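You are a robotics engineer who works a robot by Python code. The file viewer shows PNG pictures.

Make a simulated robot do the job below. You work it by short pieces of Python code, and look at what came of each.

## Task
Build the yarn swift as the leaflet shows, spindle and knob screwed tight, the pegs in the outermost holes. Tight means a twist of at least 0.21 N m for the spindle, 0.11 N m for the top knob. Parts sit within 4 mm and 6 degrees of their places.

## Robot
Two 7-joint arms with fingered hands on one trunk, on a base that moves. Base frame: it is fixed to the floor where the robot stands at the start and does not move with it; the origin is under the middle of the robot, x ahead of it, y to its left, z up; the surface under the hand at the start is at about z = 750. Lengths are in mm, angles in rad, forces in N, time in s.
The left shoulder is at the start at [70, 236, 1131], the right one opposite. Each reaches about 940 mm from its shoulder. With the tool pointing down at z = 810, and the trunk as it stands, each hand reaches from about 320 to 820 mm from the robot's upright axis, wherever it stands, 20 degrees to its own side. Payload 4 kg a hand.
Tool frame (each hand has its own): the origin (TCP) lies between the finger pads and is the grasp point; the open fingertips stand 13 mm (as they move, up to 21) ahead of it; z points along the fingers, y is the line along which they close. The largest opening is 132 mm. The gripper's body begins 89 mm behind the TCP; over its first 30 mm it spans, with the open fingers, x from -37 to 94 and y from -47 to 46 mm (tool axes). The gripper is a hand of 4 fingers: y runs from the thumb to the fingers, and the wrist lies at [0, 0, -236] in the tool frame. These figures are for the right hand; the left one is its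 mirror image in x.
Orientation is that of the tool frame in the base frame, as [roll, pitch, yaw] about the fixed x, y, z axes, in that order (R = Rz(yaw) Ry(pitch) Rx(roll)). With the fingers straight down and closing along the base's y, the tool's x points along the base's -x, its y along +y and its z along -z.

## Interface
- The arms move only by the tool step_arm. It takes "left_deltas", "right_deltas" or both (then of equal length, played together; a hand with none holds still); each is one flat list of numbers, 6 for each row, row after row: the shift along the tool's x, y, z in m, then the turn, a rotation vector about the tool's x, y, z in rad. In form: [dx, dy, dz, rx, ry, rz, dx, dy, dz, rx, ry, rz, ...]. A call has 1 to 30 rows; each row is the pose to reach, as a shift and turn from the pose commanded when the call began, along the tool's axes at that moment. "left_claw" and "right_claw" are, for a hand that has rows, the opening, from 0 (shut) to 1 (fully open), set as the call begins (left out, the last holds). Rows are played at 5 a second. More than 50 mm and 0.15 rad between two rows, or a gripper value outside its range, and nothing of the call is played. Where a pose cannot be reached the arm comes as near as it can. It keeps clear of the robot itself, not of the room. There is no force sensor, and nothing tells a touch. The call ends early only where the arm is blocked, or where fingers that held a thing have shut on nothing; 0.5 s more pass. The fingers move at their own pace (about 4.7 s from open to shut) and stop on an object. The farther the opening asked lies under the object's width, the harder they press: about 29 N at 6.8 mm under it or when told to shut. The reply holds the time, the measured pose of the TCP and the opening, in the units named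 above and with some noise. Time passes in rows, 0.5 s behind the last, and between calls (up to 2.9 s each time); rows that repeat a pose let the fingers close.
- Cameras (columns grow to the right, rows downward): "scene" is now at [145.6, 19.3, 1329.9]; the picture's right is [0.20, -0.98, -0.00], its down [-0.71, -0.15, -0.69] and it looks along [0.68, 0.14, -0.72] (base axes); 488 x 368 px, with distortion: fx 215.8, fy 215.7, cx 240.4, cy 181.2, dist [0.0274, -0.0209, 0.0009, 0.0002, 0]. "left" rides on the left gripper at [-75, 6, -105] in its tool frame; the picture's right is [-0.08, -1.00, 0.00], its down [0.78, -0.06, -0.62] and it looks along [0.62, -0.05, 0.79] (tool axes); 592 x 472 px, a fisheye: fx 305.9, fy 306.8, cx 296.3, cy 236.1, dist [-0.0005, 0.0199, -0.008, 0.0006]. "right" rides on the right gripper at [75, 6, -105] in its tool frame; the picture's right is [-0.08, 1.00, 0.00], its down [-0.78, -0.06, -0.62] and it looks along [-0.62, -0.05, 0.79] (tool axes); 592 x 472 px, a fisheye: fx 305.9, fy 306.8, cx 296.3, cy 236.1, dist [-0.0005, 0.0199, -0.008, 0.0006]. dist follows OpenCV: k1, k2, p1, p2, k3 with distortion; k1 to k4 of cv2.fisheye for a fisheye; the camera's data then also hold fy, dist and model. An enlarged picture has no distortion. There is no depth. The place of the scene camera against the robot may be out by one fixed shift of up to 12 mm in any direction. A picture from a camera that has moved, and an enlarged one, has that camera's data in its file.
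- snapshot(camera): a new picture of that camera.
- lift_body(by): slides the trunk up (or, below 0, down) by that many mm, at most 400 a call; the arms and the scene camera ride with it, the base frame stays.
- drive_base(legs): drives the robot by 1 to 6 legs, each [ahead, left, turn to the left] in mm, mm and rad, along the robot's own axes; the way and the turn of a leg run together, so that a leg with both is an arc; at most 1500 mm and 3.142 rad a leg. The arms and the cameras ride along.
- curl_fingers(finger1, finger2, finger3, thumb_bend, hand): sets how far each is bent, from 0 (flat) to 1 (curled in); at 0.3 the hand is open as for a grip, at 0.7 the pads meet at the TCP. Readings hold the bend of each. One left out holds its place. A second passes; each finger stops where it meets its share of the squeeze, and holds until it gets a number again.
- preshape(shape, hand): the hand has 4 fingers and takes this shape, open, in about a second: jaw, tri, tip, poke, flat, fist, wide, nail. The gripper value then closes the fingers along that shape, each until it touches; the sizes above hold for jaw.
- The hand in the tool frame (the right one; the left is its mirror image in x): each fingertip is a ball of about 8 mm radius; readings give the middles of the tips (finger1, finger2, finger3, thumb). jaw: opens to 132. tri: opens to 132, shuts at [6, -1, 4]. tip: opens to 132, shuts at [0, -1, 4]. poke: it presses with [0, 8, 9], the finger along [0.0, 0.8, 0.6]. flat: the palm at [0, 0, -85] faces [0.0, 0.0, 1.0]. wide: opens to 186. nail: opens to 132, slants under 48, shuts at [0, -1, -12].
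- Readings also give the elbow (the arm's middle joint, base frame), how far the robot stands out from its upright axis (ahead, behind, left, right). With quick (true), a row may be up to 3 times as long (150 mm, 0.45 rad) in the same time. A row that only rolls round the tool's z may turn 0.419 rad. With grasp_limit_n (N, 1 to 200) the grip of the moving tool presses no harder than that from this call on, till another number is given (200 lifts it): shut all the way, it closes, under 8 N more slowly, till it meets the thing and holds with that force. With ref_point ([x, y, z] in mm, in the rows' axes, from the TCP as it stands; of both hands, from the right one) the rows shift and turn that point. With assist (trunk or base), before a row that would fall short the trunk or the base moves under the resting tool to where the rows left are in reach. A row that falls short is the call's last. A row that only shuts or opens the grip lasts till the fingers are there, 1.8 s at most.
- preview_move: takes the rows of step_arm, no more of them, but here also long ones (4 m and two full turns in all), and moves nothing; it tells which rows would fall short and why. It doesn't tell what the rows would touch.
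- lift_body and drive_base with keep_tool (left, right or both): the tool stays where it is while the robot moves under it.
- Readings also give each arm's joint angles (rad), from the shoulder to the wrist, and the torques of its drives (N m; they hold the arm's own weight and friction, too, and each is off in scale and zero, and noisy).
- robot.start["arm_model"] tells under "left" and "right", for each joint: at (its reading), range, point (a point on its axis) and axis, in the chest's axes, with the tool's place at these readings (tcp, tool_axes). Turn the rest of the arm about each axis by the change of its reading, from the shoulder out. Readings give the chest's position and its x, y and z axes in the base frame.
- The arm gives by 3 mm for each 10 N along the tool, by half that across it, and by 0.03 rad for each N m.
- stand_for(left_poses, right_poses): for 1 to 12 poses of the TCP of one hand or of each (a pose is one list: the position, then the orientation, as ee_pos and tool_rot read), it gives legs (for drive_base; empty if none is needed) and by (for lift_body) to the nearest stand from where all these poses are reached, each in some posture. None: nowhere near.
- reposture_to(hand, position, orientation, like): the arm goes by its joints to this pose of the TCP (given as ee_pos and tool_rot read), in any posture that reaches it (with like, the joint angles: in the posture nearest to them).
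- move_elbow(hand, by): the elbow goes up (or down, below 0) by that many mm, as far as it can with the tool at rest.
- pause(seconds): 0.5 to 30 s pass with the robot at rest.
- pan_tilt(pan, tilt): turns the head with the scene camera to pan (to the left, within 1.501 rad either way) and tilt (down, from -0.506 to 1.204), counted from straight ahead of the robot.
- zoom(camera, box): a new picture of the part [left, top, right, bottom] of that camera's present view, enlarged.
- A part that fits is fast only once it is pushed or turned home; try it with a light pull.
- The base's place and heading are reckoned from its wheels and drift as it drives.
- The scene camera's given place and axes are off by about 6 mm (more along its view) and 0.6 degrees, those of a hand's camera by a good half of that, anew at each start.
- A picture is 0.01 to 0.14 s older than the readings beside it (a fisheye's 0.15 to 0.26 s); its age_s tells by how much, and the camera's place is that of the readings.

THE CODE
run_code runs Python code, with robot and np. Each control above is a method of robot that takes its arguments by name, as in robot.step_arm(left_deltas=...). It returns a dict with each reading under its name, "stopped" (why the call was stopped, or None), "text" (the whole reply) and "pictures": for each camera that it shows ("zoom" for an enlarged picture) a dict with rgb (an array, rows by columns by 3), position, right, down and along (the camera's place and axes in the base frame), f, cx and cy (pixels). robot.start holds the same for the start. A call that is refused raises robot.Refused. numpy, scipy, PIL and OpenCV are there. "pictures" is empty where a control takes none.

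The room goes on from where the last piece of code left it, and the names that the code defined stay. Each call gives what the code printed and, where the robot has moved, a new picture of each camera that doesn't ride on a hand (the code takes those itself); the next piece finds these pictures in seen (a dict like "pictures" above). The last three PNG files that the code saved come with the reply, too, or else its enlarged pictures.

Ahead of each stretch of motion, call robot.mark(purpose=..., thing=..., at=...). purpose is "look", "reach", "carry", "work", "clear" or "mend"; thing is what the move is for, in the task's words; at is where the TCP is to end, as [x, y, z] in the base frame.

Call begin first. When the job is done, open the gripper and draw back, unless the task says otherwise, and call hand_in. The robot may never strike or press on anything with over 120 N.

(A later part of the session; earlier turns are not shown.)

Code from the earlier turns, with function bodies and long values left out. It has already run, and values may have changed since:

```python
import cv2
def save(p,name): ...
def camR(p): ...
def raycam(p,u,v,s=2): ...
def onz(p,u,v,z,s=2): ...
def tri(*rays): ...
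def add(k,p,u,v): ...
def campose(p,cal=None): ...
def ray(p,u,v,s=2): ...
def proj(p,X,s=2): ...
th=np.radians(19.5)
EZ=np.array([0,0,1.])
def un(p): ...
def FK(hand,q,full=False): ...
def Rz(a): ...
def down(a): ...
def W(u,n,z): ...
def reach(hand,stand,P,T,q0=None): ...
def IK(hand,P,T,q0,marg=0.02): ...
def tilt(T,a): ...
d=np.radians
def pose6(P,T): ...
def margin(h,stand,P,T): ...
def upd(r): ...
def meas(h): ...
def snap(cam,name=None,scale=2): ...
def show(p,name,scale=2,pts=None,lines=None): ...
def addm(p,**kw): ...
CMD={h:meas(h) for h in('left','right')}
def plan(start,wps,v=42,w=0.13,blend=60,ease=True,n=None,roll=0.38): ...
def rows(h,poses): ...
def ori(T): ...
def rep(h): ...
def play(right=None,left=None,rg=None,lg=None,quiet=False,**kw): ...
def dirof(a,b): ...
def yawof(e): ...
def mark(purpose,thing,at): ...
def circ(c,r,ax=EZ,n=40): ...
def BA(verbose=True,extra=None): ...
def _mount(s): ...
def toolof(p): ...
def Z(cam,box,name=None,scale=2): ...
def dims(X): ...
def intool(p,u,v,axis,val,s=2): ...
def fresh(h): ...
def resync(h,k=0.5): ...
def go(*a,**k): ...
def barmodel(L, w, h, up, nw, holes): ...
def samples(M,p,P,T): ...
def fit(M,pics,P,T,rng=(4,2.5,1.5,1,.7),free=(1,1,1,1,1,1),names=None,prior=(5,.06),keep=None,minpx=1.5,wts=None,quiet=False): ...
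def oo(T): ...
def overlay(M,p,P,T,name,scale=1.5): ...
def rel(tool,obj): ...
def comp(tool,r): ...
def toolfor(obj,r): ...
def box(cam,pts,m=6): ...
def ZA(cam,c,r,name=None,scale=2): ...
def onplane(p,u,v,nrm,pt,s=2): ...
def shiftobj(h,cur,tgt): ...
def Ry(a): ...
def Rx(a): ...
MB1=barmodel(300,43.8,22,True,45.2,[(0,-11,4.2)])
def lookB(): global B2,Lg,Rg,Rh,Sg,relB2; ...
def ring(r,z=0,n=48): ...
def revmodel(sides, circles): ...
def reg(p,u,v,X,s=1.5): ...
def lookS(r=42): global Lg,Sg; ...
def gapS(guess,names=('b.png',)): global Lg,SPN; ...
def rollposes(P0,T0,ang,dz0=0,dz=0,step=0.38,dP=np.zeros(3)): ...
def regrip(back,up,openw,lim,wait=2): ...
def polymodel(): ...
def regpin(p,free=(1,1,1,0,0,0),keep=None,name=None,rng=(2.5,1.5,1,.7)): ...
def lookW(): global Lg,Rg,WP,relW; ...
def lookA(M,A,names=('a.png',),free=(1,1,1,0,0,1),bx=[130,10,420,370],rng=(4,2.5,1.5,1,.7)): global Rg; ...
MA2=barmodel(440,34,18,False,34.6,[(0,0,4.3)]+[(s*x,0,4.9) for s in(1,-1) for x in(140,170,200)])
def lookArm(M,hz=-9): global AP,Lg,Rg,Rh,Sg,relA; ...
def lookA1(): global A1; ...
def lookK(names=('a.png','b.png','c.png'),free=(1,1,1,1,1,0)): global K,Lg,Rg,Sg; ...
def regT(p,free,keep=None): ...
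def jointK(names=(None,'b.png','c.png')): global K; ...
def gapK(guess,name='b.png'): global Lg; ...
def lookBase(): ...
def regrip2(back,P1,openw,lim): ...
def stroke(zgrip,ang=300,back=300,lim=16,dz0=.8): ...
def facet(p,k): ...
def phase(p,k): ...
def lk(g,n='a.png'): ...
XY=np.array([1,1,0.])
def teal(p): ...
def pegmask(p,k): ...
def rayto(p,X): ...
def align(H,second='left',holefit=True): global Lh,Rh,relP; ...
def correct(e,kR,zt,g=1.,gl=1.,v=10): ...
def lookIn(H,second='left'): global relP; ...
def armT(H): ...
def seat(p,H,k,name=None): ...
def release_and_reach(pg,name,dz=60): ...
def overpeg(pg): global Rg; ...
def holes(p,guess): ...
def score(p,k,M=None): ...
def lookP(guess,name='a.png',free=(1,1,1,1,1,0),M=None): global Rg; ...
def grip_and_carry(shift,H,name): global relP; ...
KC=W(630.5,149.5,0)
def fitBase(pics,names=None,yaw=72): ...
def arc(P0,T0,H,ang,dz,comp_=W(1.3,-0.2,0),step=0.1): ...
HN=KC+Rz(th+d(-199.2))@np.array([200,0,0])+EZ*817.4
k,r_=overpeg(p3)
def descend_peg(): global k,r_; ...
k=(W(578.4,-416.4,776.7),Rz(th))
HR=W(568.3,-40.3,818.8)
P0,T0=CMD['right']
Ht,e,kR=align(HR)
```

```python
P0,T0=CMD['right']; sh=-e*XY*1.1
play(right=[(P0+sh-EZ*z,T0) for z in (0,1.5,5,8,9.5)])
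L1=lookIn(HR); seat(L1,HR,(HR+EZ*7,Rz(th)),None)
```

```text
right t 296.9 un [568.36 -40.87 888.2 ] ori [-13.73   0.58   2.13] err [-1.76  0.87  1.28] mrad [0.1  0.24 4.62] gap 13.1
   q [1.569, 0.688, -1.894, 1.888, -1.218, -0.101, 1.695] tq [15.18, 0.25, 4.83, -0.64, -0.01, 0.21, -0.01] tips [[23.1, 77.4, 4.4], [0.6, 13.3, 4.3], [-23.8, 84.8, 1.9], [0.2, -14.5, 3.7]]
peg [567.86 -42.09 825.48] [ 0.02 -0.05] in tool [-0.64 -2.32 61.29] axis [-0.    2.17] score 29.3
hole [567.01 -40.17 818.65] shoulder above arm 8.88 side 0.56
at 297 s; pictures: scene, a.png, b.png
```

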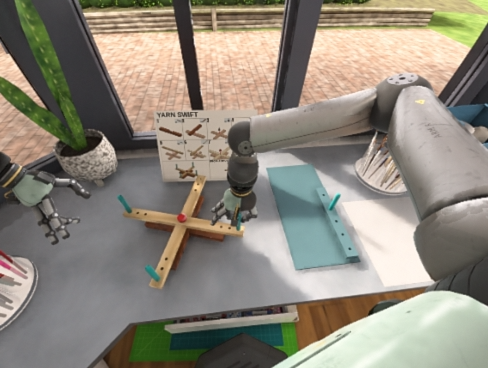

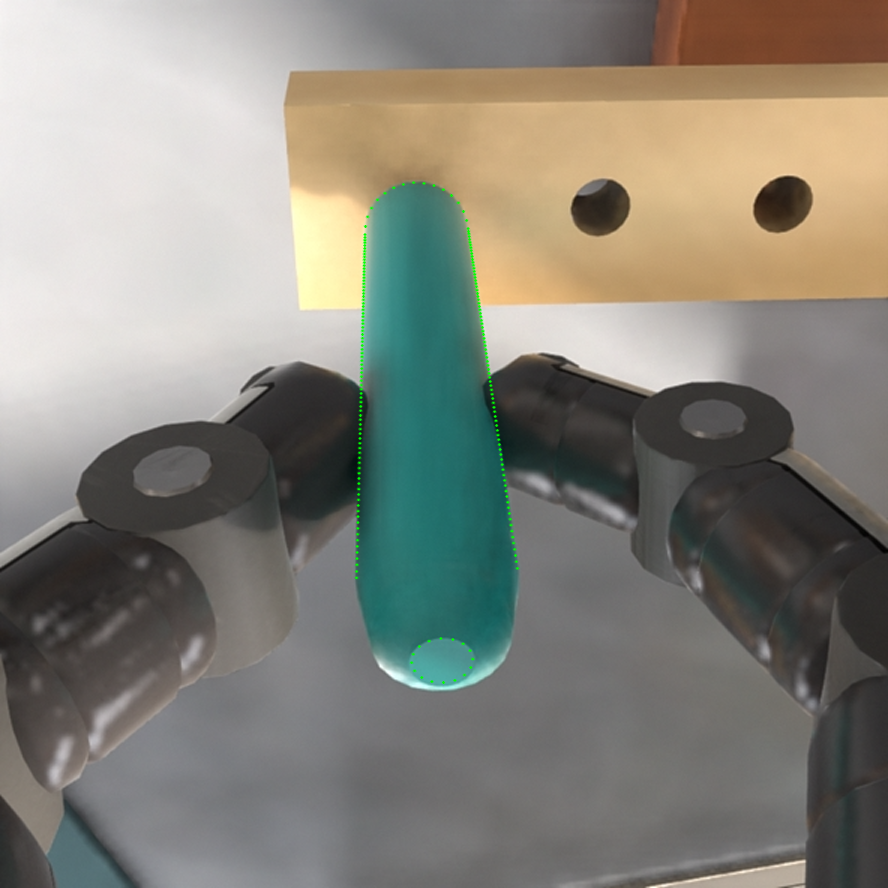

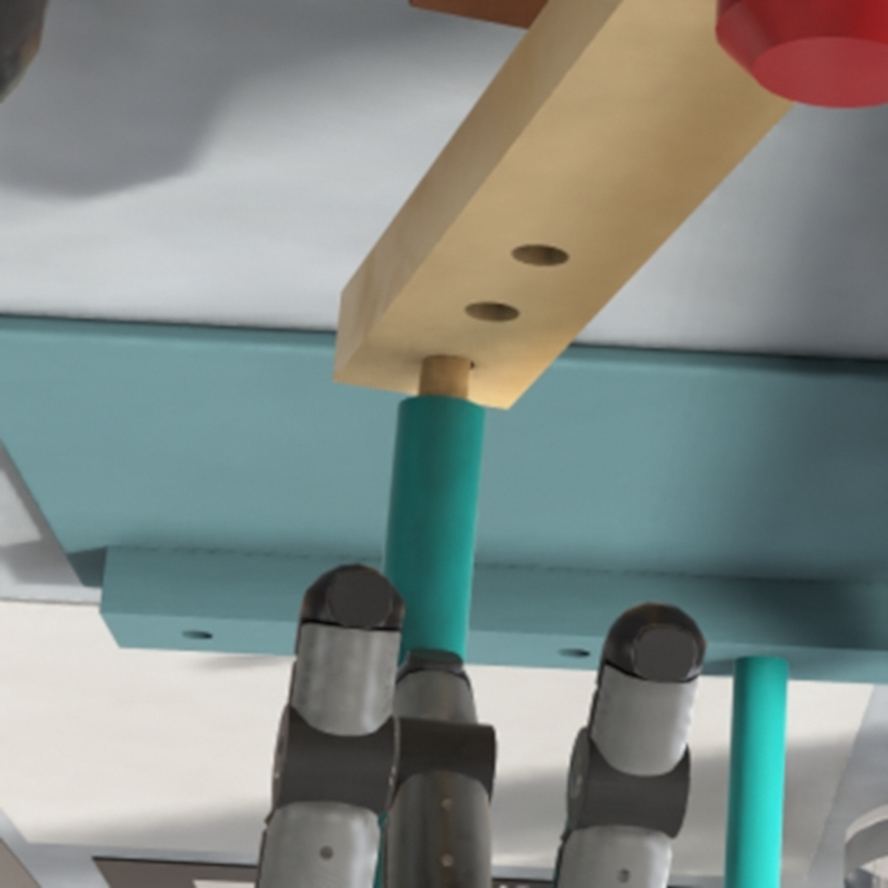

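```python
path=arc(*CMD['right'],W(567.0,-40.2,0),d(91),8.5,comp_=W(1.5,0,0))
t=robot.preview_move(right_deltas=rows('right',path))['text']; print(t[:30])
if t.startswith('every'):
    mark('work','arms',path[-1][0])
    play(right=path)
    L1=lookIn(HN); seat(L1,HN,(HN,Rz(th)))
    Lw=ZA('left',KC+EZ*800,250,'c.png',1.5)
```

```text
every row is in reach
right fi
right t 302.2 un [443.04 213.67 879.2 ] ori [-13.74   0.47   2.16] err [-3.52 -1.1   0.78] mrad [0.58 2.19 4.62] gap 13.1
   q [1.524, -0.063, -1.855, 1.567, -1.25, -0.065, 2.143] tq [15.59, -0.17, 5.23, -0.55, -0.02, -0.03, 0.09] tips [[23.1, 77.4, 4.4], [0.6, 13.3, 4.3], [-23.8, 84.8, 1.9], [0.2, -14.5, 3.7]]
peg [444.29 213.72 812.67] [-0.14  0.31] in tool [-0.65 -2.72 65.1 ] axis [0.38 2.45] score 25.0
hole [440.94 213.63 817.47] shoulder above arm -0.14 side 0.48
at 302 s; pictures: scene, a.png, b.png, c.png
```

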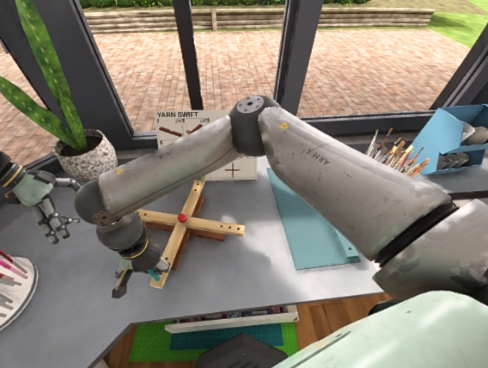

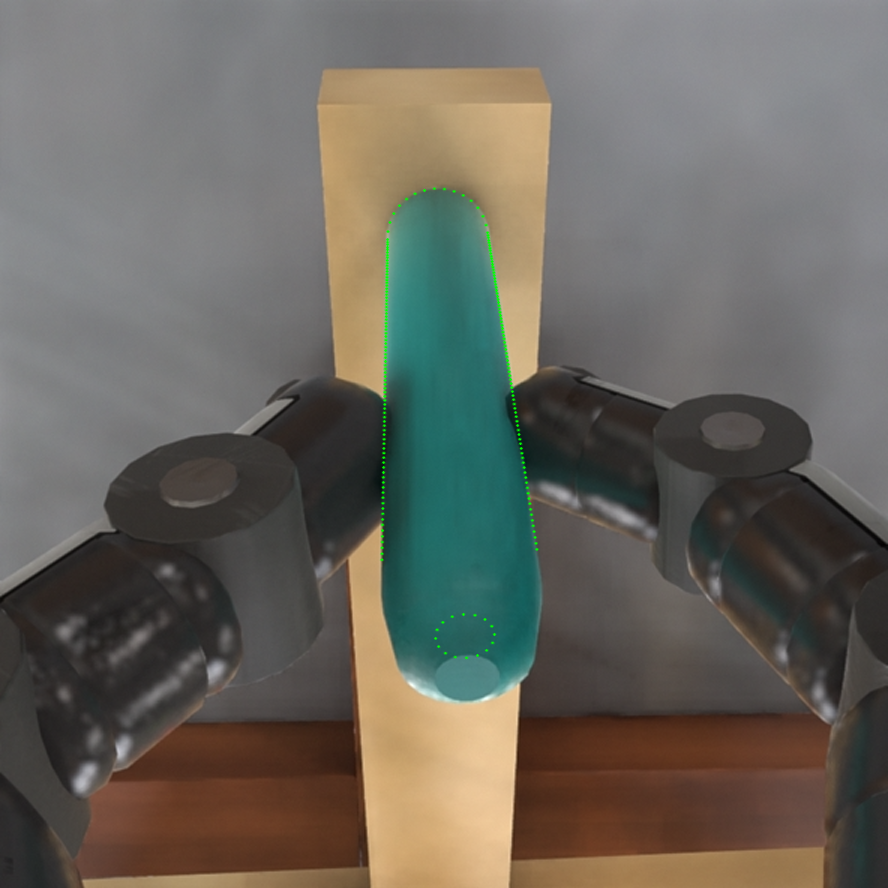

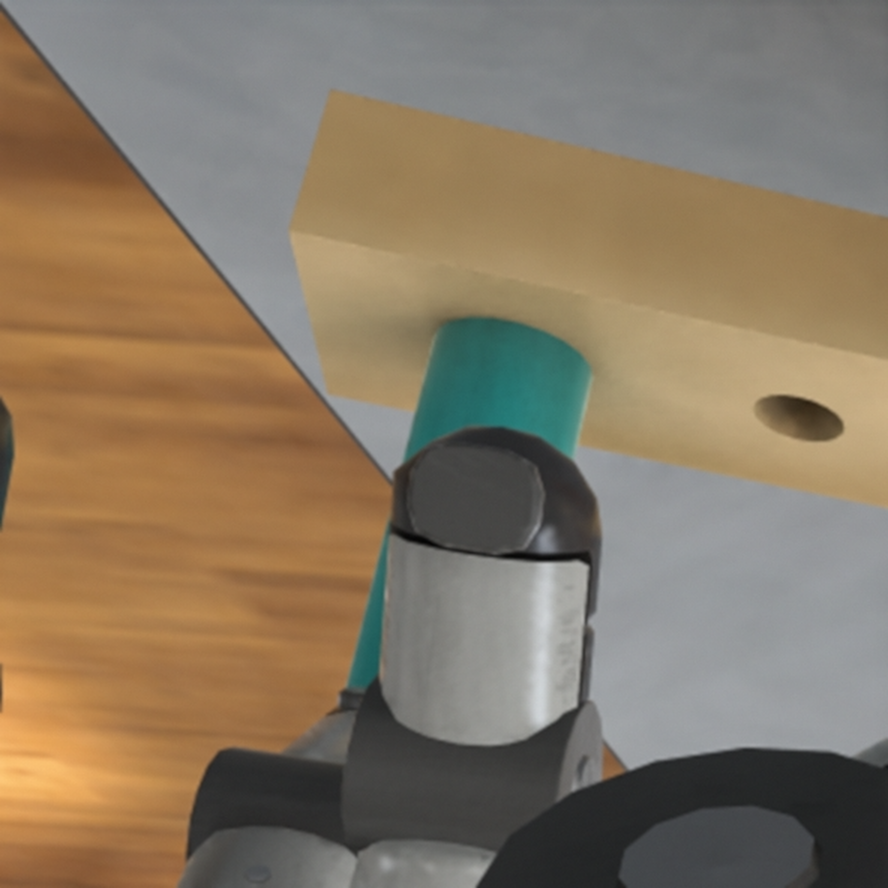

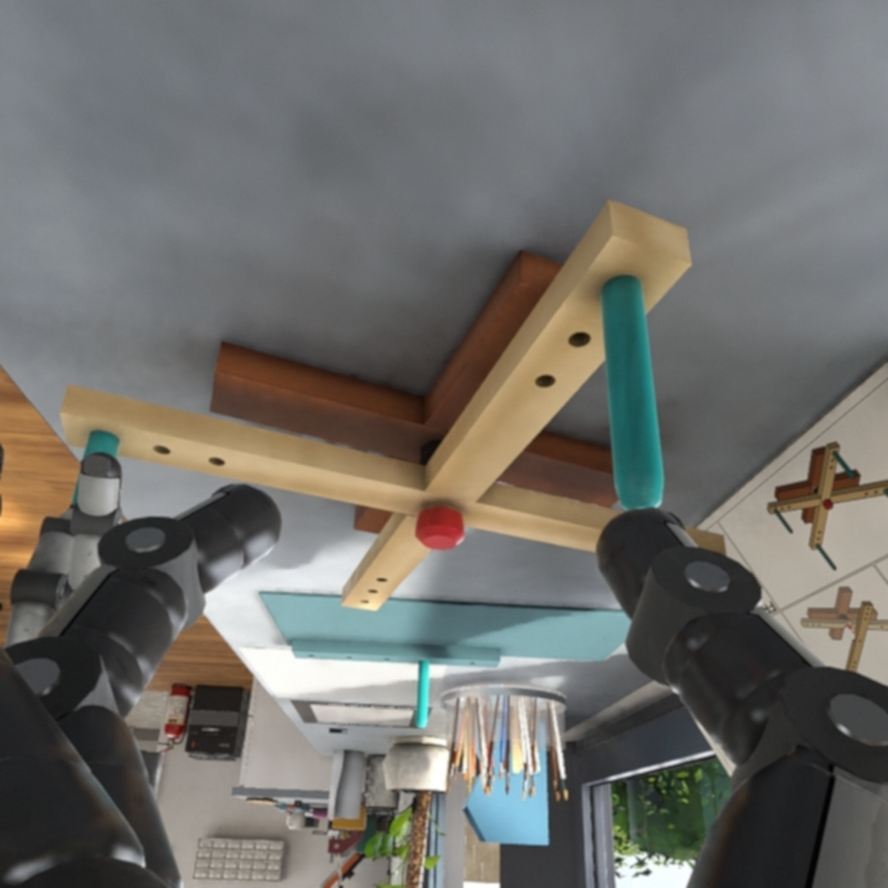

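```python
P0,T0=CMD['right']
mark('clear','third peg',P0+EZ*57)
p4=W(633.6,-416.9,0)
release_and_reach(p4+W(2.0,0.0,0),'fourth peg',dz=58)
k,r_=overpeg(p4)
S_=ZA('scene',KC+EZ*820,280,'c.png',2)
g=KC+Rz(th+d(-108))@np.array([200,0,0])+EZ*819
HR=holes(ZA('scene',g,50),g); print(un(g),un(HR))
```

```text
right t 308.1 un [ 634.08 -418.46  898.3 ] ori [-4.97 -0.05  0.1 ] err [-1.52 -1.56 -1.7 ] mrad [1.67 0.86 0.52] gap 36.9
   q [1.857, 1.339, -2.232, 1.546, -1.192, 0.082, 0.56] tq [9.8, -6.52, 3.95, -1.93, -0.01, 0.28, 0.1] tips [[23.9, 100.8, -11.6], [-0.5, 25.4, 4.6], [-22.7, 102.3, -11.6], [0.7, -26.6, 3.4]]
   right 196 med res mm 0.05
fit [ 633.47 -417.01  778.84] yaw,up.u,up.n [0. 0. 0.]
[ -0.46   1.02 119.17]
[568.7  -40.71 819.  ] [569.97 -40.02 819.  ]
at 308 s; pictures: scene, a.png, c.png
```

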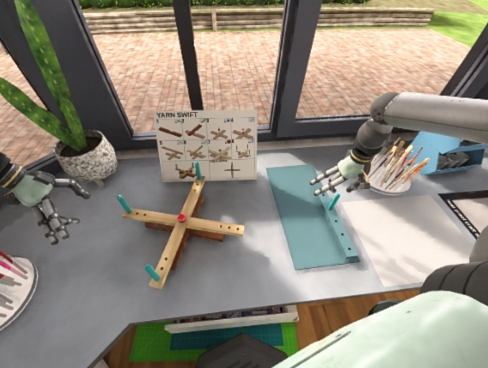

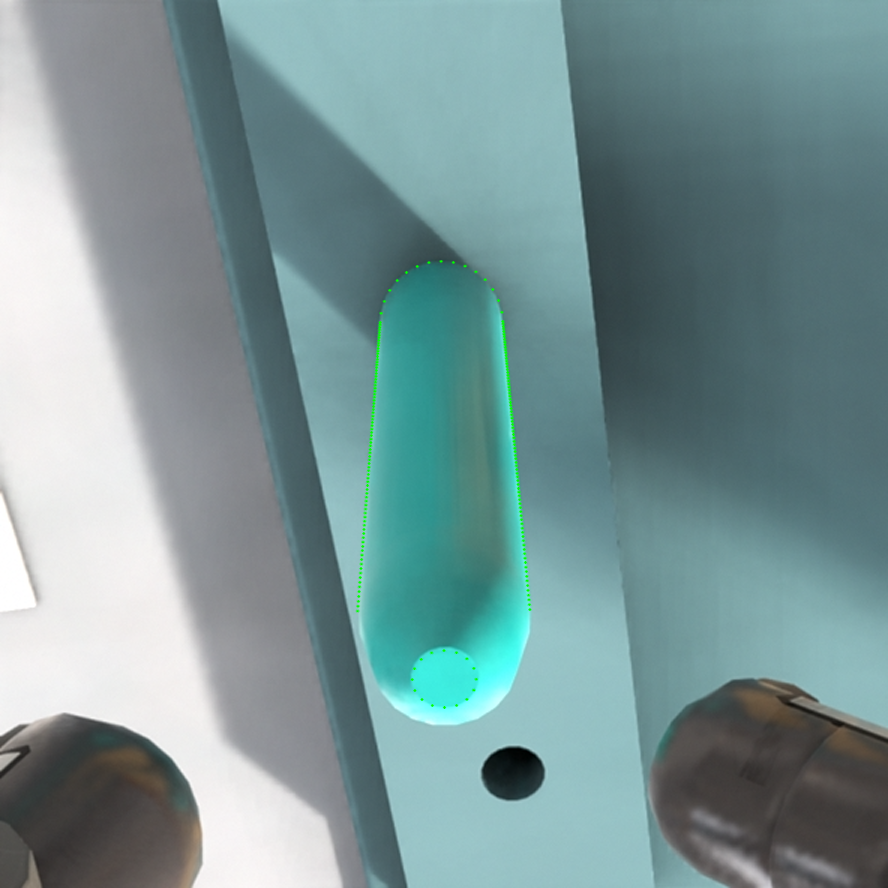

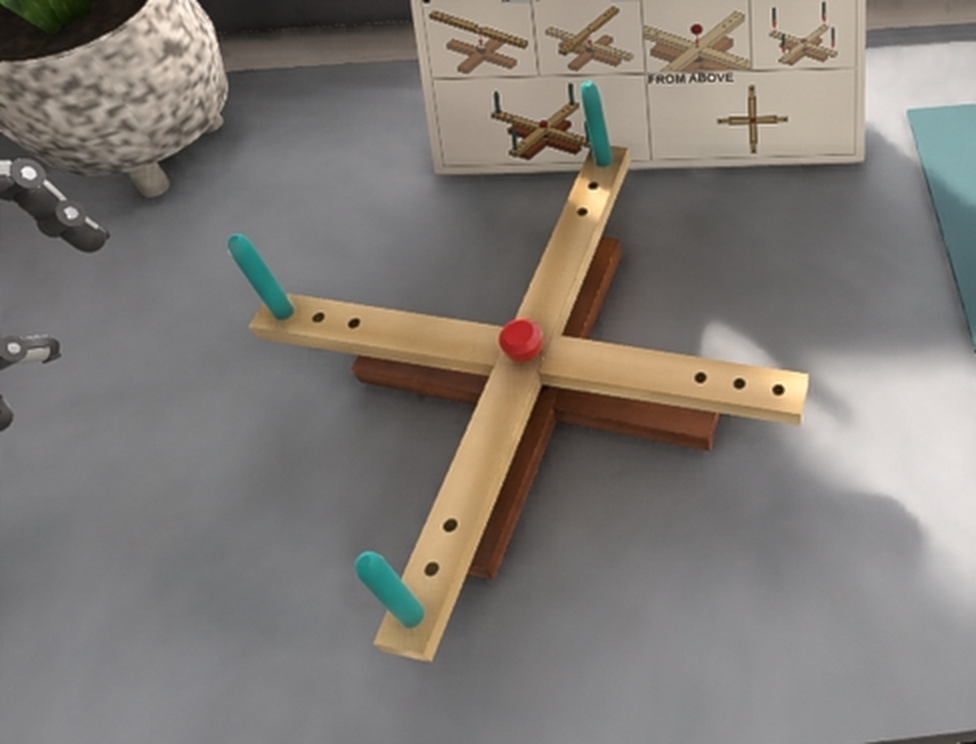

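```python
P0,T0=CMD['right']
go(right=[(P0+T0@np.array([r_[0]+1.0,r_[1]+.2,0])-EZ*(r_[2]-58),None)],v=26,rg=30)
k,r_=lookP((k[0]*XY+EZ*776.7,k[1]),free=(1,1,1,0,0,0))
```

```text
right t 309.7 un [ 631.14 -415.4   838.6 ] ori [-4.91 -0.05  0.1 ] err [-4.03  0.23 -0.23] mrad [1.67 0.86 1.52] gap 30.5
   q [1.627, 1.299, -2.145, 1.491, -1.056, 0.063, 0.56] tq [10.45, -1.9, 3.75, -2.21, 0.04, 0.18, -0.03] tips [[23.6, 99.8, -10.0], [0.5, 23.4, 5.9], [-22.7, 97.9, -7.7], [0.4, -25.1, 4.4]]
peg [ 632.72 -416.93  777.8 ] [0. 0.] in tool [-2.74 -1.43 61.66] axis [0.25 0.09] score 33.2
at 310 s; pictures: scene, a.png
```

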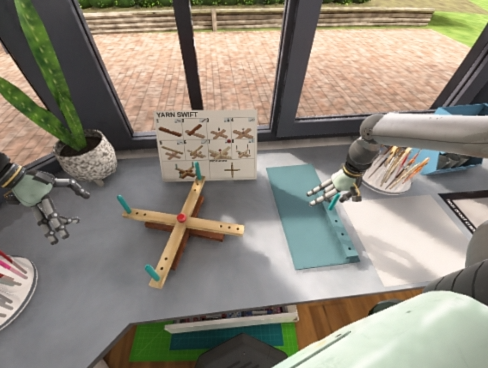

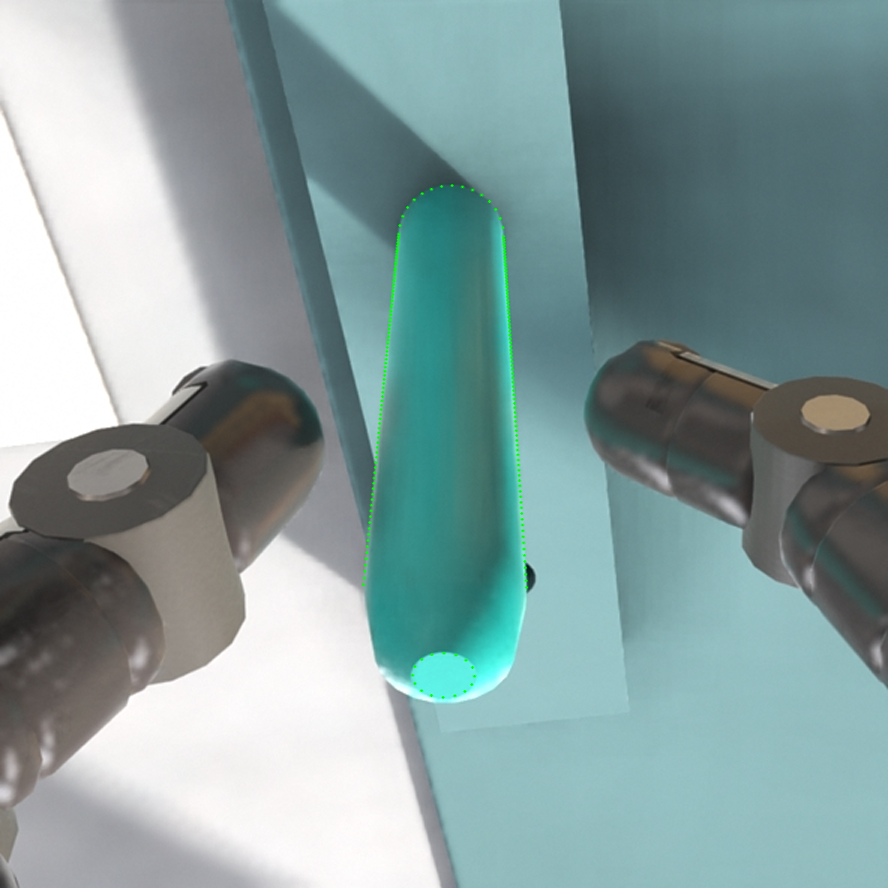

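```python
HR=W(569.2,-39.8,819.2)
if grip_and_carry([-2.4,0,0],HR-W(1.0,1.3,0),'fourth peg'):
    Ht,e,kR=align(HR)
```

```text
right t 311.5 un [ 633.63 -415.55  839.1 ] ori [-4.91 -0.05  0.1 ] err [-3.92  0.3   0.27] mrad [1.67 0.86 1.52] gap 12.4
   q [1.623, 1.29, -2.143, 1.477, -1.054, 0.07, 0.559] tq [10.43, -1.14, 4.12, -1.95, -0.08, 0.09, 0.1] tips [[23.6, 88.4, -1.3], [-0.4, 14.6, 4.5], [-23.4, 88.5, -1.8], [0.0, -12.9, 3.1]]
peg [ 631.5  -415.05  775.92] [0.75 1.6 ] in tool [ 0.42 -1.09 61.3 ] axis [-0.42  1.86] score 32.0
right t 315.0 un [568.25 -41.78 905.4 ] ori [-14.     1.09   2.24] err [-2.54 -0.46 -3.12] mrad [-0.74 -1.58 -0.25] gap 12.5
   q [1.637, 0.688, -1.939, 1.923, -1.203, -0.073, 1.73] tq [14.56, -0.38, 4.56, -0.35, 0.07, 0.01, 0.02] tips [[22.9, 88.8, -1.7], [-0.4, 14.6, 4.5], [-23.0, 84.2, 2.1], [0.0, -12.9, 3.1]]
peg [568.08 -40.24 842.83] [-0.    0.24] in tool [-0.25 -1.87 62.31] axis [-0.33  2.6 ] score 29.3
hole [569.42 -39.66 819.75] [0.07 0.07] shoulder [567.6  -40.1  844.52] [0.22 0.22] tip-hole [-1.83 -0.49 10.77] lean [-0.    0.24] | hand cam only [-1.48 -0.6   9.63]
at 315 s; pictures: scene, c.png, a.png, b.png
```

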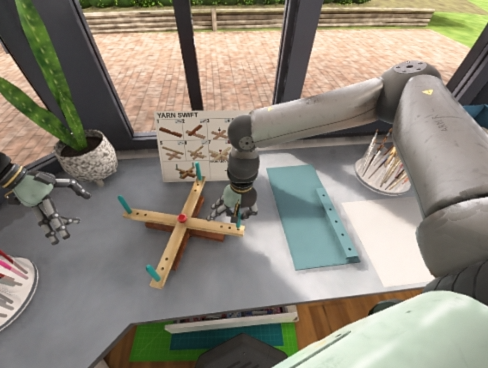

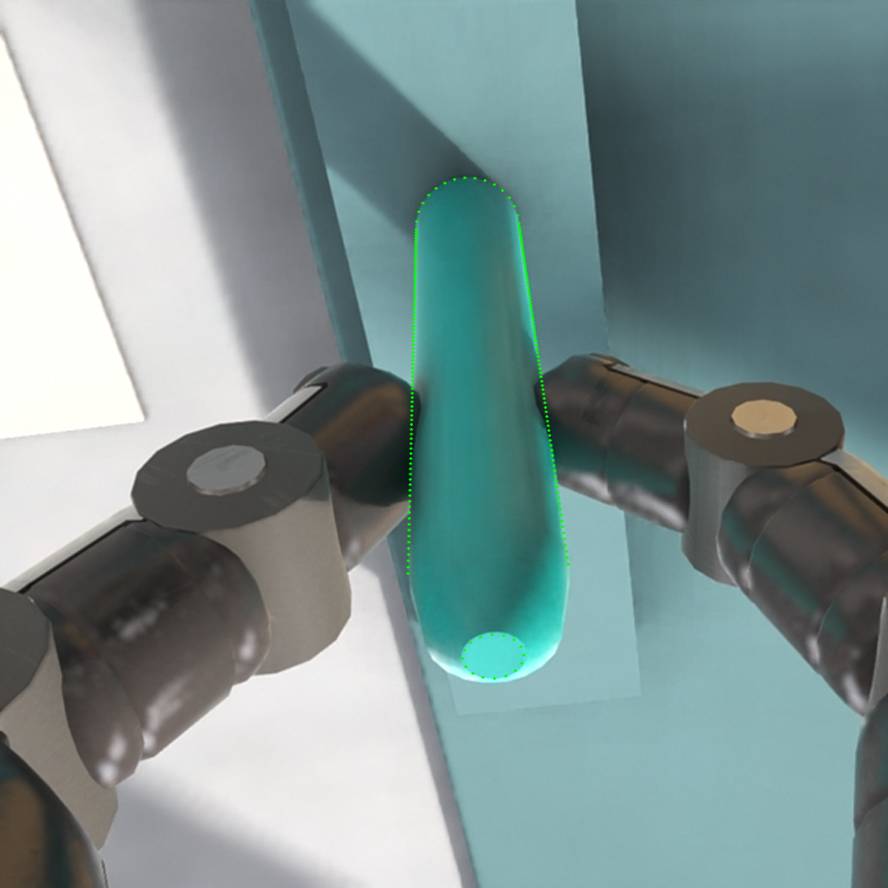

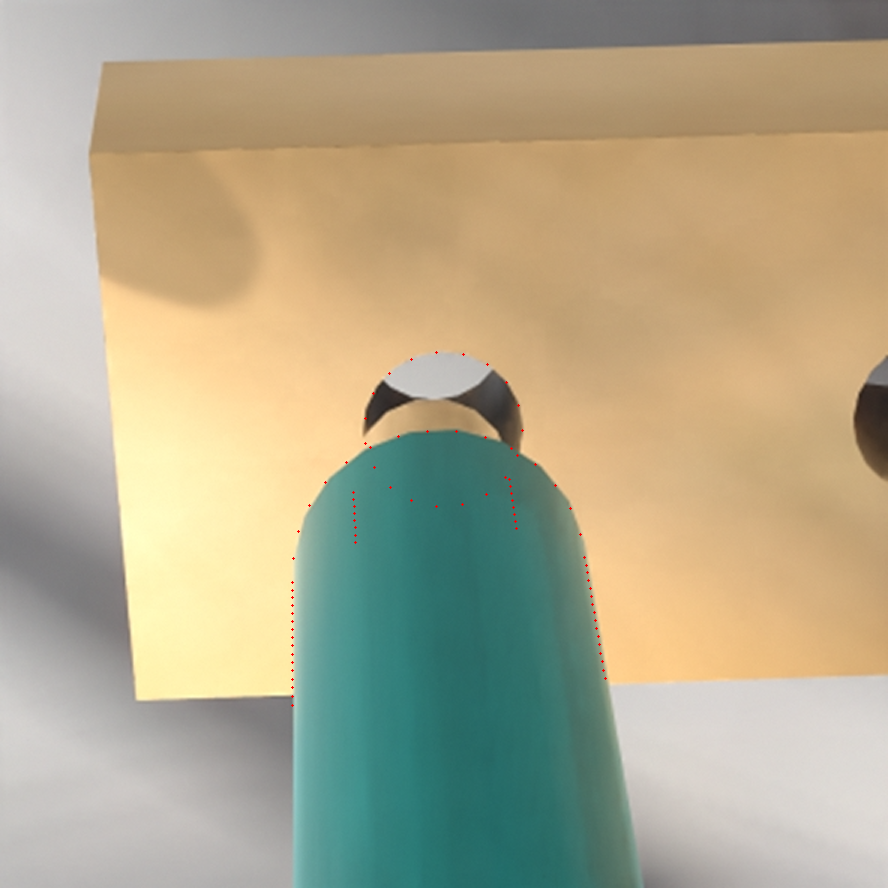

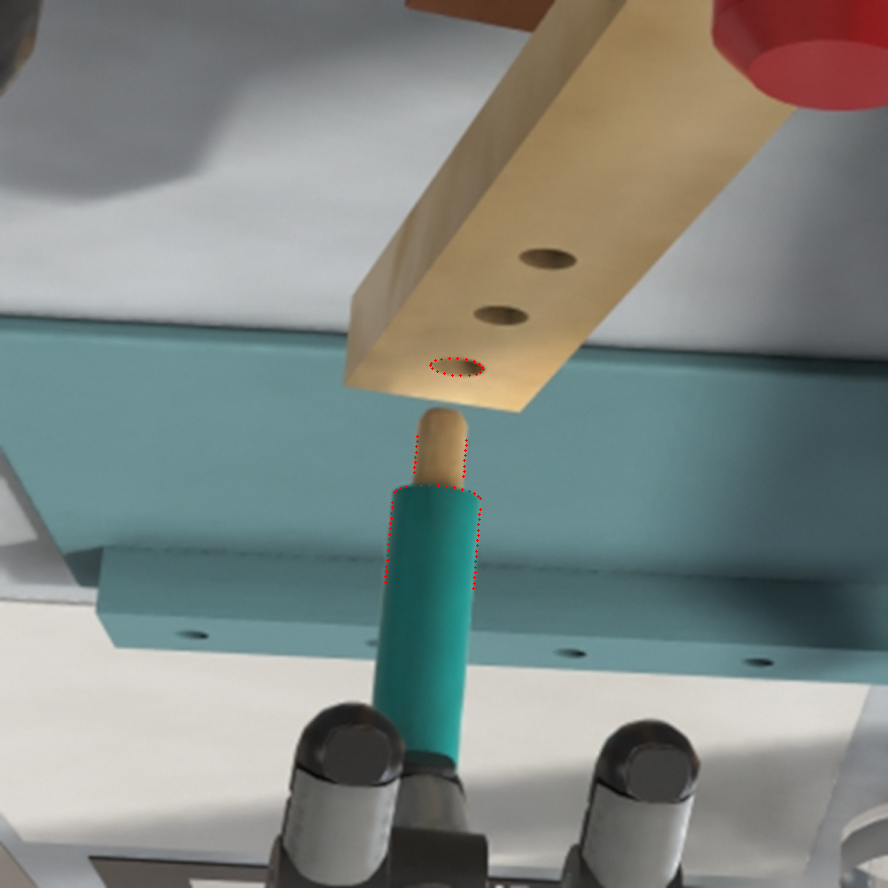

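```python
P0,T0=CMD['right']
go(right=[(P0+W(1.3,-1.2,-9.3),None)],v=8)
Ht,e,kR=align(HR)
```

```text
right t 315.9 un [569.59 -42.47 898.6 ] ori [-13.89   0.98   2.27] err [-2.5   0.05 -0.62] mrad [-0.26  0.36  1.75] gap 12.5
   q [1.625, 0.686, -1.943, 1.909, -1.192, -0.082, 1.717] tq [15.12, -1.13, 4.57, 0.07, -0.04, 0.07, 0.1] tips [[22.9, 88.8, -1.7], [-0.4, 14.6, 4.5], [-23.0, 84.2, 2.1], [0.0, -12.9, 3.1]]
peg [571.32 -40.69 835.72] [0.09 0.16] in tool [-0.43 -1.84 62.66] axis [-0.4   2.57] score 29.5
hole [570.26 -39.47 819.71] [0.98 0.98] shoulder [569.41 -40.21 837.98] [0.9 0.9] tip-hole [-0.87 -0.79  4.27] lean [0.09 0.16] | hand cam only [-0.2  -0.97  2.52]
at 316 s; pictures: scene, a.png, b.png
```

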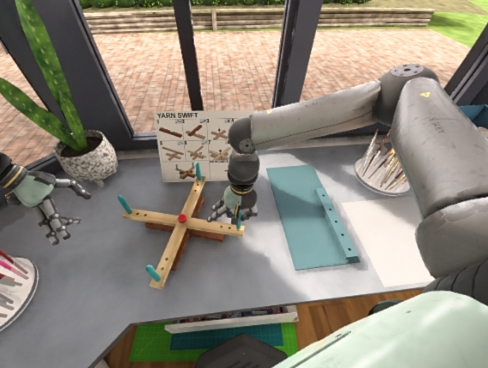

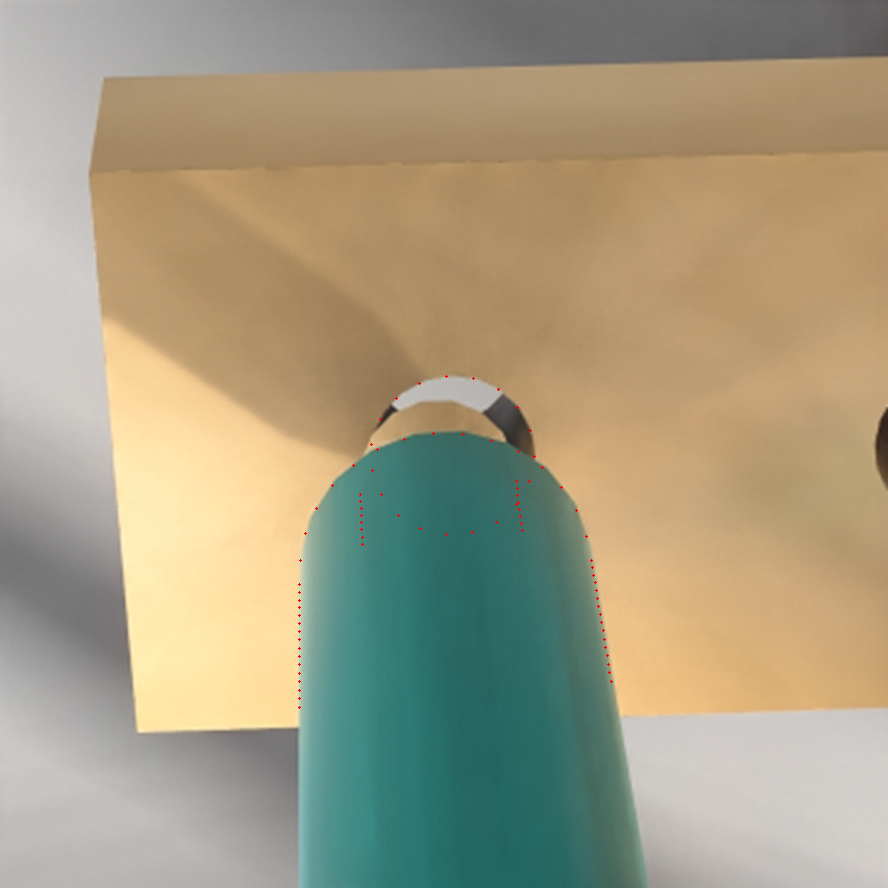

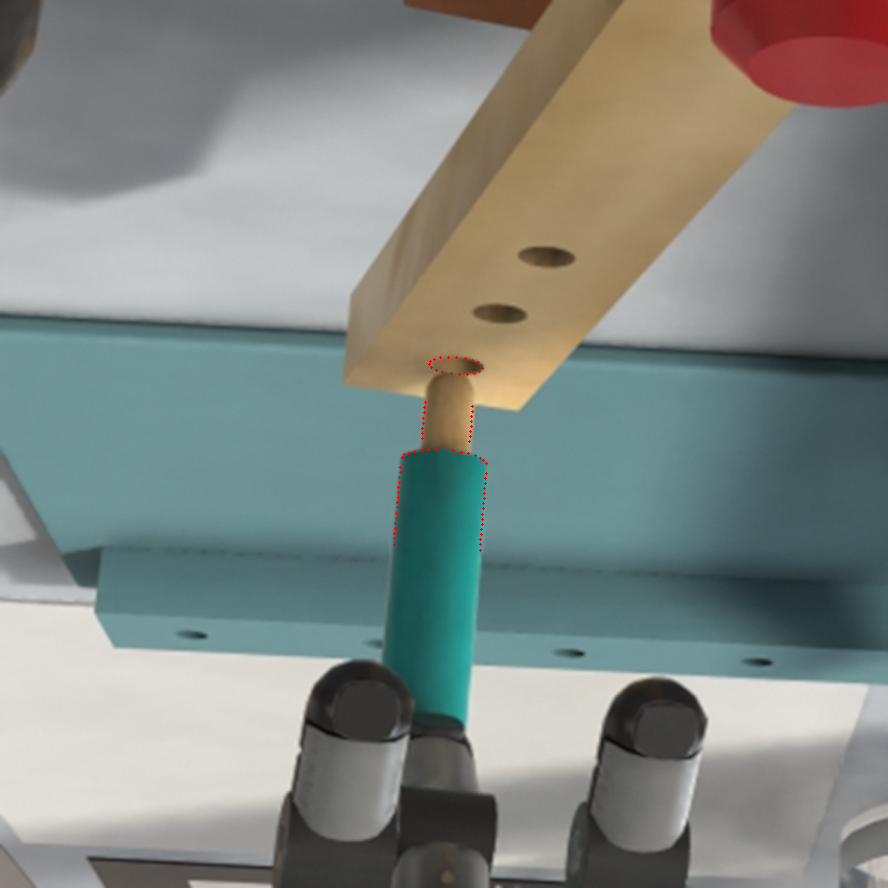

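```python
P0,T0=CMD['right']; sh=W(0.7,0.4,0)
play(right=[(P0+sh-EZ*z,T0) for z in (1,4,8,11)])
L1=lookIn(HR); seat(L1,HR,(HR+EZ*7,Rz(th)),None)
```

```text
right t 317.0 un [571.31 -40.32 888.8 ] ori [-13.89   1.09   2.24] err [-1.48  1.8   0.58] mrad [-0.74 -1.58  1.75] gap 12.5
   q [1.604, 0.677, -1.95, 1.888, -1.176, -0.096, 1.703] tq [15.3, -0.97, 4.73, -0.52, 0.08, 0.1, 0.0] tips [[22.9, 88.8, -1.7], [-0.4, 14.6, 4.5], [-23.0, 84.2, 2.1], [0.0, -12.9, 3.1]]
peg [571.93 -39.51 824.38] [0.2  0.35] in tool [-0.45 -2.11 62.8 ] axis [-0.47  2.85] score 29.3
hole [570.01 -41.02 818.23] shoulder above arm 9.12 side 0.41
at 317 s; pictures: scene, a.png, b.png
```

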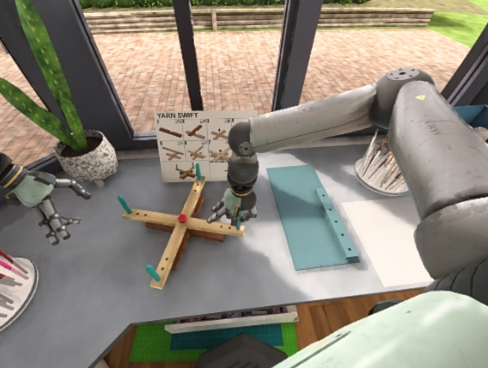

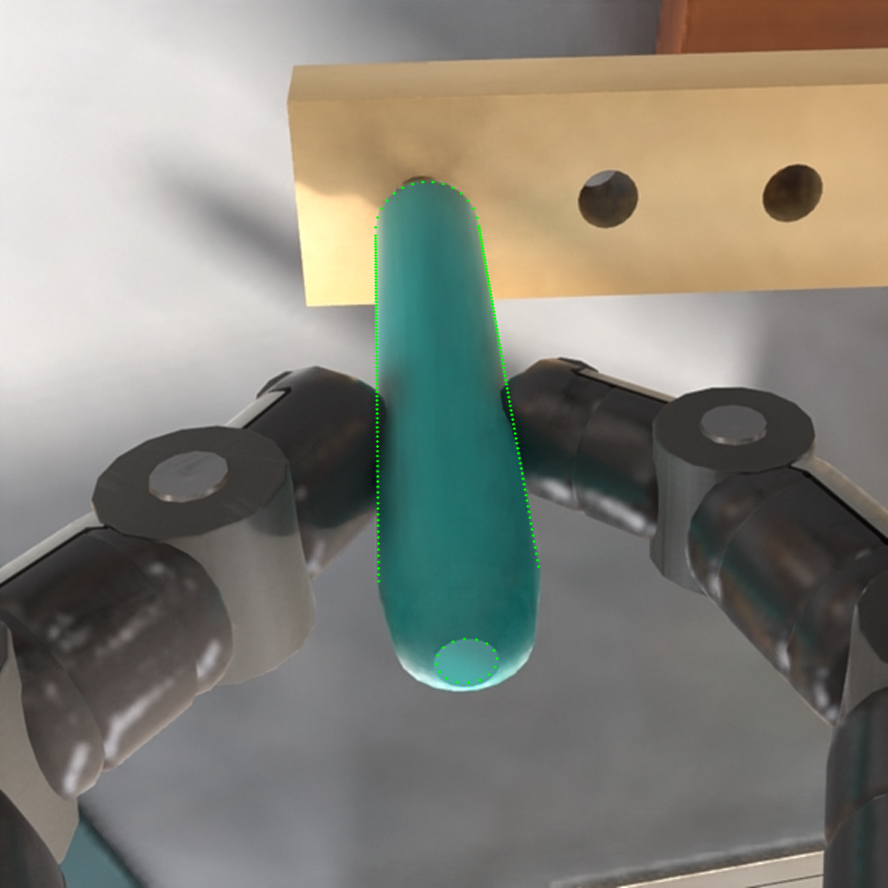

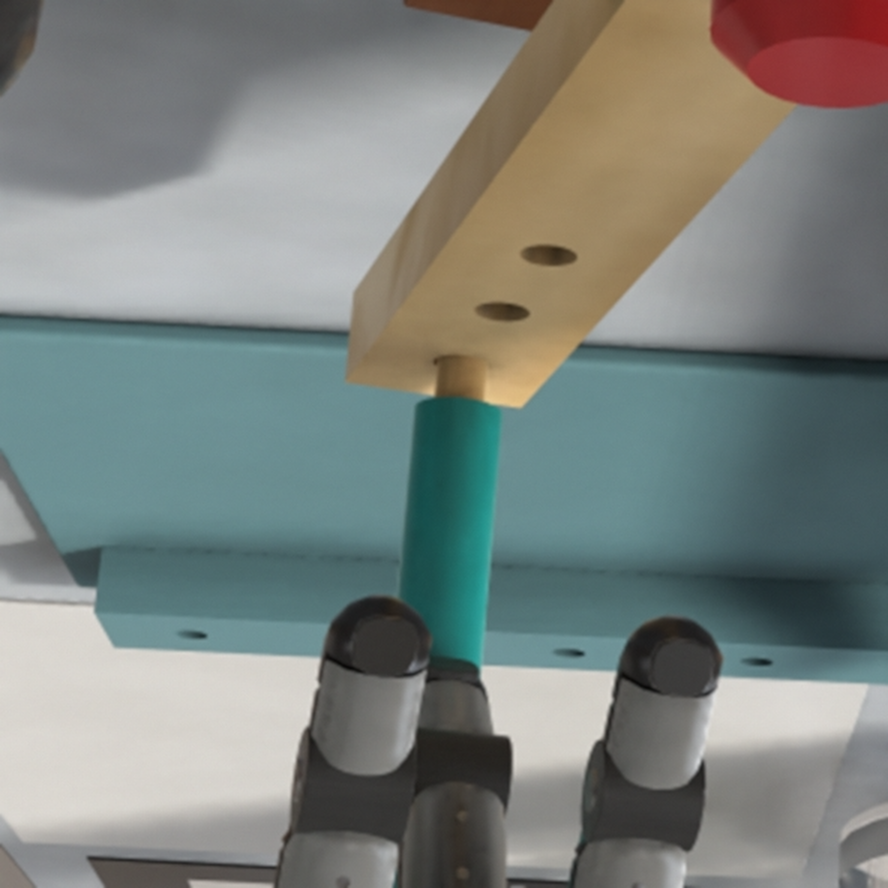

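```python
def survey(names=('a.png','b.png')):
    out={}
    for cam,nm in zip(('scene','left'),names):
        p=ZA(cam,KC+EZ*800,235); im=cv2.resize(p['rgb'],None,fx=2,fy=2,interpolation=cv2.INTER_CUBIC); o=campose(p)[0]
        for key,M,z,yaw in(('B1',MB1,772.4,71),('B2',MB1,772.4,-19),('A1',MA2,817.4,72),('A2',MA2,817.4,-19)):
            T=Rz(th+d(yaw)); s=np.sign((o-KC)@T[:,1])
            kp=(lambda j,X,uv:(np.abs(X[:,0])>60)&(X[:,1]*s>15)) if key[0]=='B' else (lambda j,X,uv:np.abs(X[:,0])>40)
            f=fit(M,[p],KC+EZ*z,T,free=(1,1,0,0,0,1),rng=(4,3,2,1.5,1),keep=kp,prior=(1.5,.1),quiet=True)
            print(cam,key,un(f[0]),round(oo(f[1])[0],2)); out[cam,key]=f
            for u,v in proj(p,samples(M,p,*f)[0],2)[::3]: cv2.circle(im,(int(round(u)),int(round(v))),1,(0,255,0),-1)
        cv2.imwrite(nm,im[...,::-1])
    return out
sv=survey()
```

```text
scene B1 [631.99 150.17 772.4 ] 70.51
scene B2 [631.86 150.11 772.4 ] -19.44
scene A1 [631.7  150.43 817.4 ] 72.54
scene A2 [631.54 150.56 817.4 ] -18.59
left B1 [630.34 148.38 772.4 ] 70.54
left B2 [630.43 148.4  772.4 ] -19.29
left A1 [630.41 149.56 817.4 ] 72.44
left A2 [630.3  149.62 817.4 ] -18.57
at 317 s; pictures: a.png, b.png
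```

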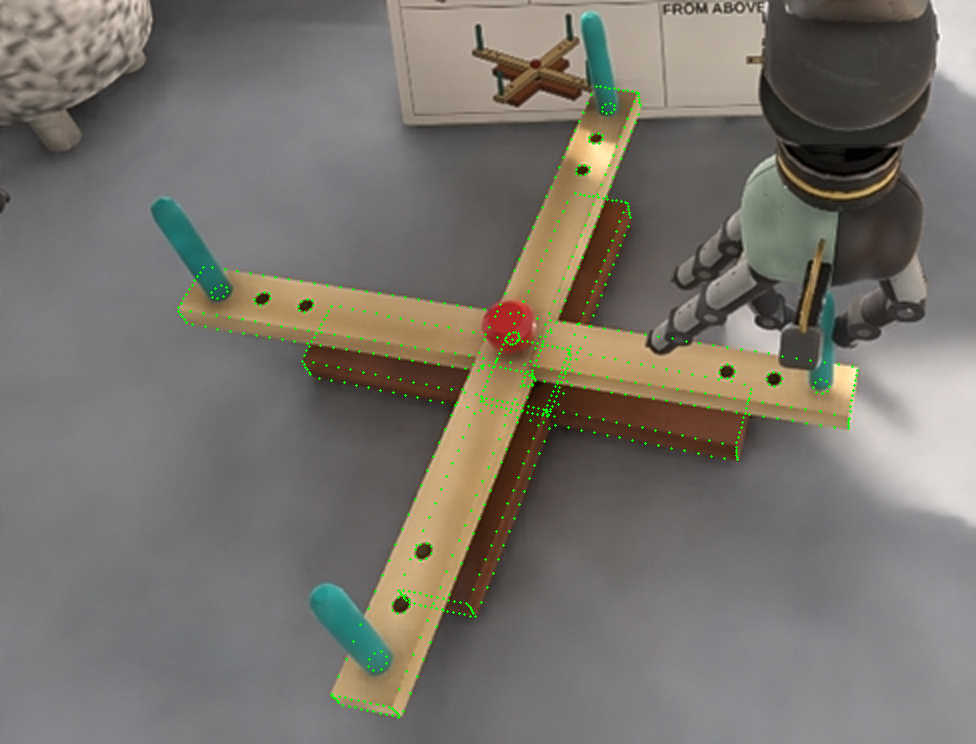

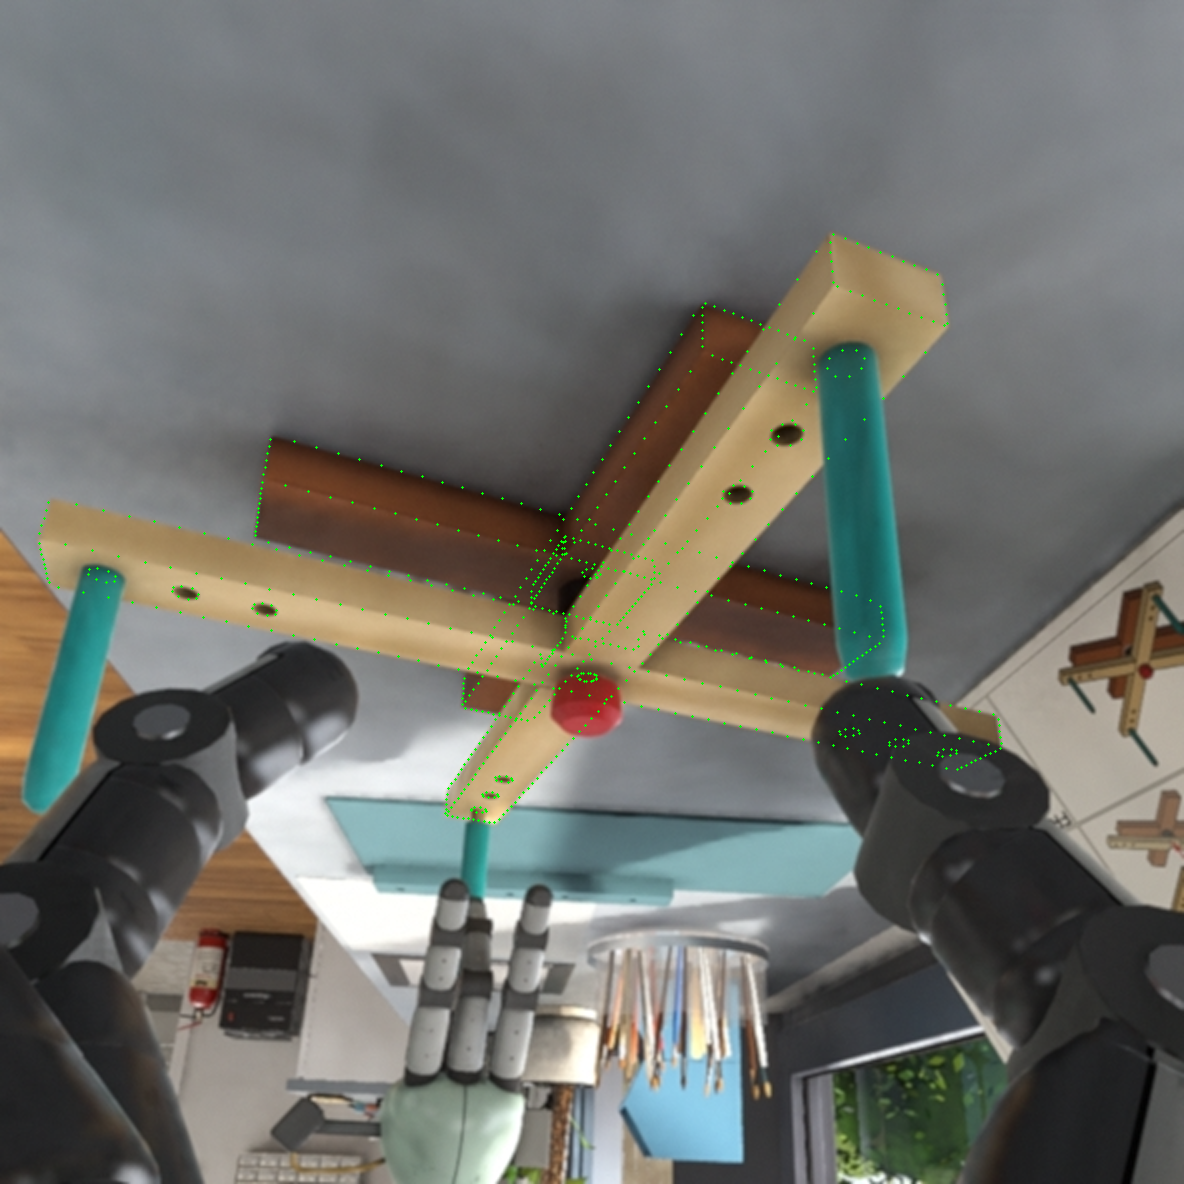

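```python
P0,T0=CMD['right']; sh=W(-0.95,0.31,0)*6.0+W(-0.31,-0.95,0)*0.6
mark('work','fourth peg',P0+sh-EZ*11)
go(right=[(P0+sh-EZ*10.8,None)],v=5)
HR=HR+sh-EZ*2
L1=lookIn(HR); seat(L1,HR,(HR,Rz(th)),None)
sv=survey(('c.png','d.png'))
```

```text
right t 318.2 un [565.79 -39.43 876.6 ] ori [-13.89   1.09   2.24] err [-1.11  1.4  -0.82] mrad [-0.74 -1.58  1.75] gap 12.5
   q [1.578, 0.672, -1.955, 1.888, -1.162, -0.12, 1.707] tq [15.29, -0.96, 4.38, -0.84, 0.05, 0.05, 0.09] tips [[22.9, 88.8, -1.7], [-0.4, 14.6, 4.5], [-23.0, 84.2, 2.1], [0.0, -12.9, 3.1]]
peg [565.33 -39.5  813.91] [-0.13 -0.07] in tool [-0.18 -1.53 62.06] axis [-0.22  2.3 ] score 29.5
hole [565.61 -42.22 815.45] shoulder above arm 0.25 side 0.56
scene B1 [632.05 150.24 772.4 ] 70.5
scene B2 [632.05 150.09 772.4 ] -19.47
scene A1 [631.65 150.42 817.4 ] 70.84
scene A2 [631.43 150.35 817.4 ] -19.84
left B1 [630.08 148.24 772.4 ] 70.59
left B2 [630.31 148.51 772.4 ] -19.26
left A1 [629.69 148.17 817.4 ] 70.92
left A2 [630.1  149.37 817.4 ] -19.84
at 318 s; pictures: scene, b.png, c.png, d.png
```

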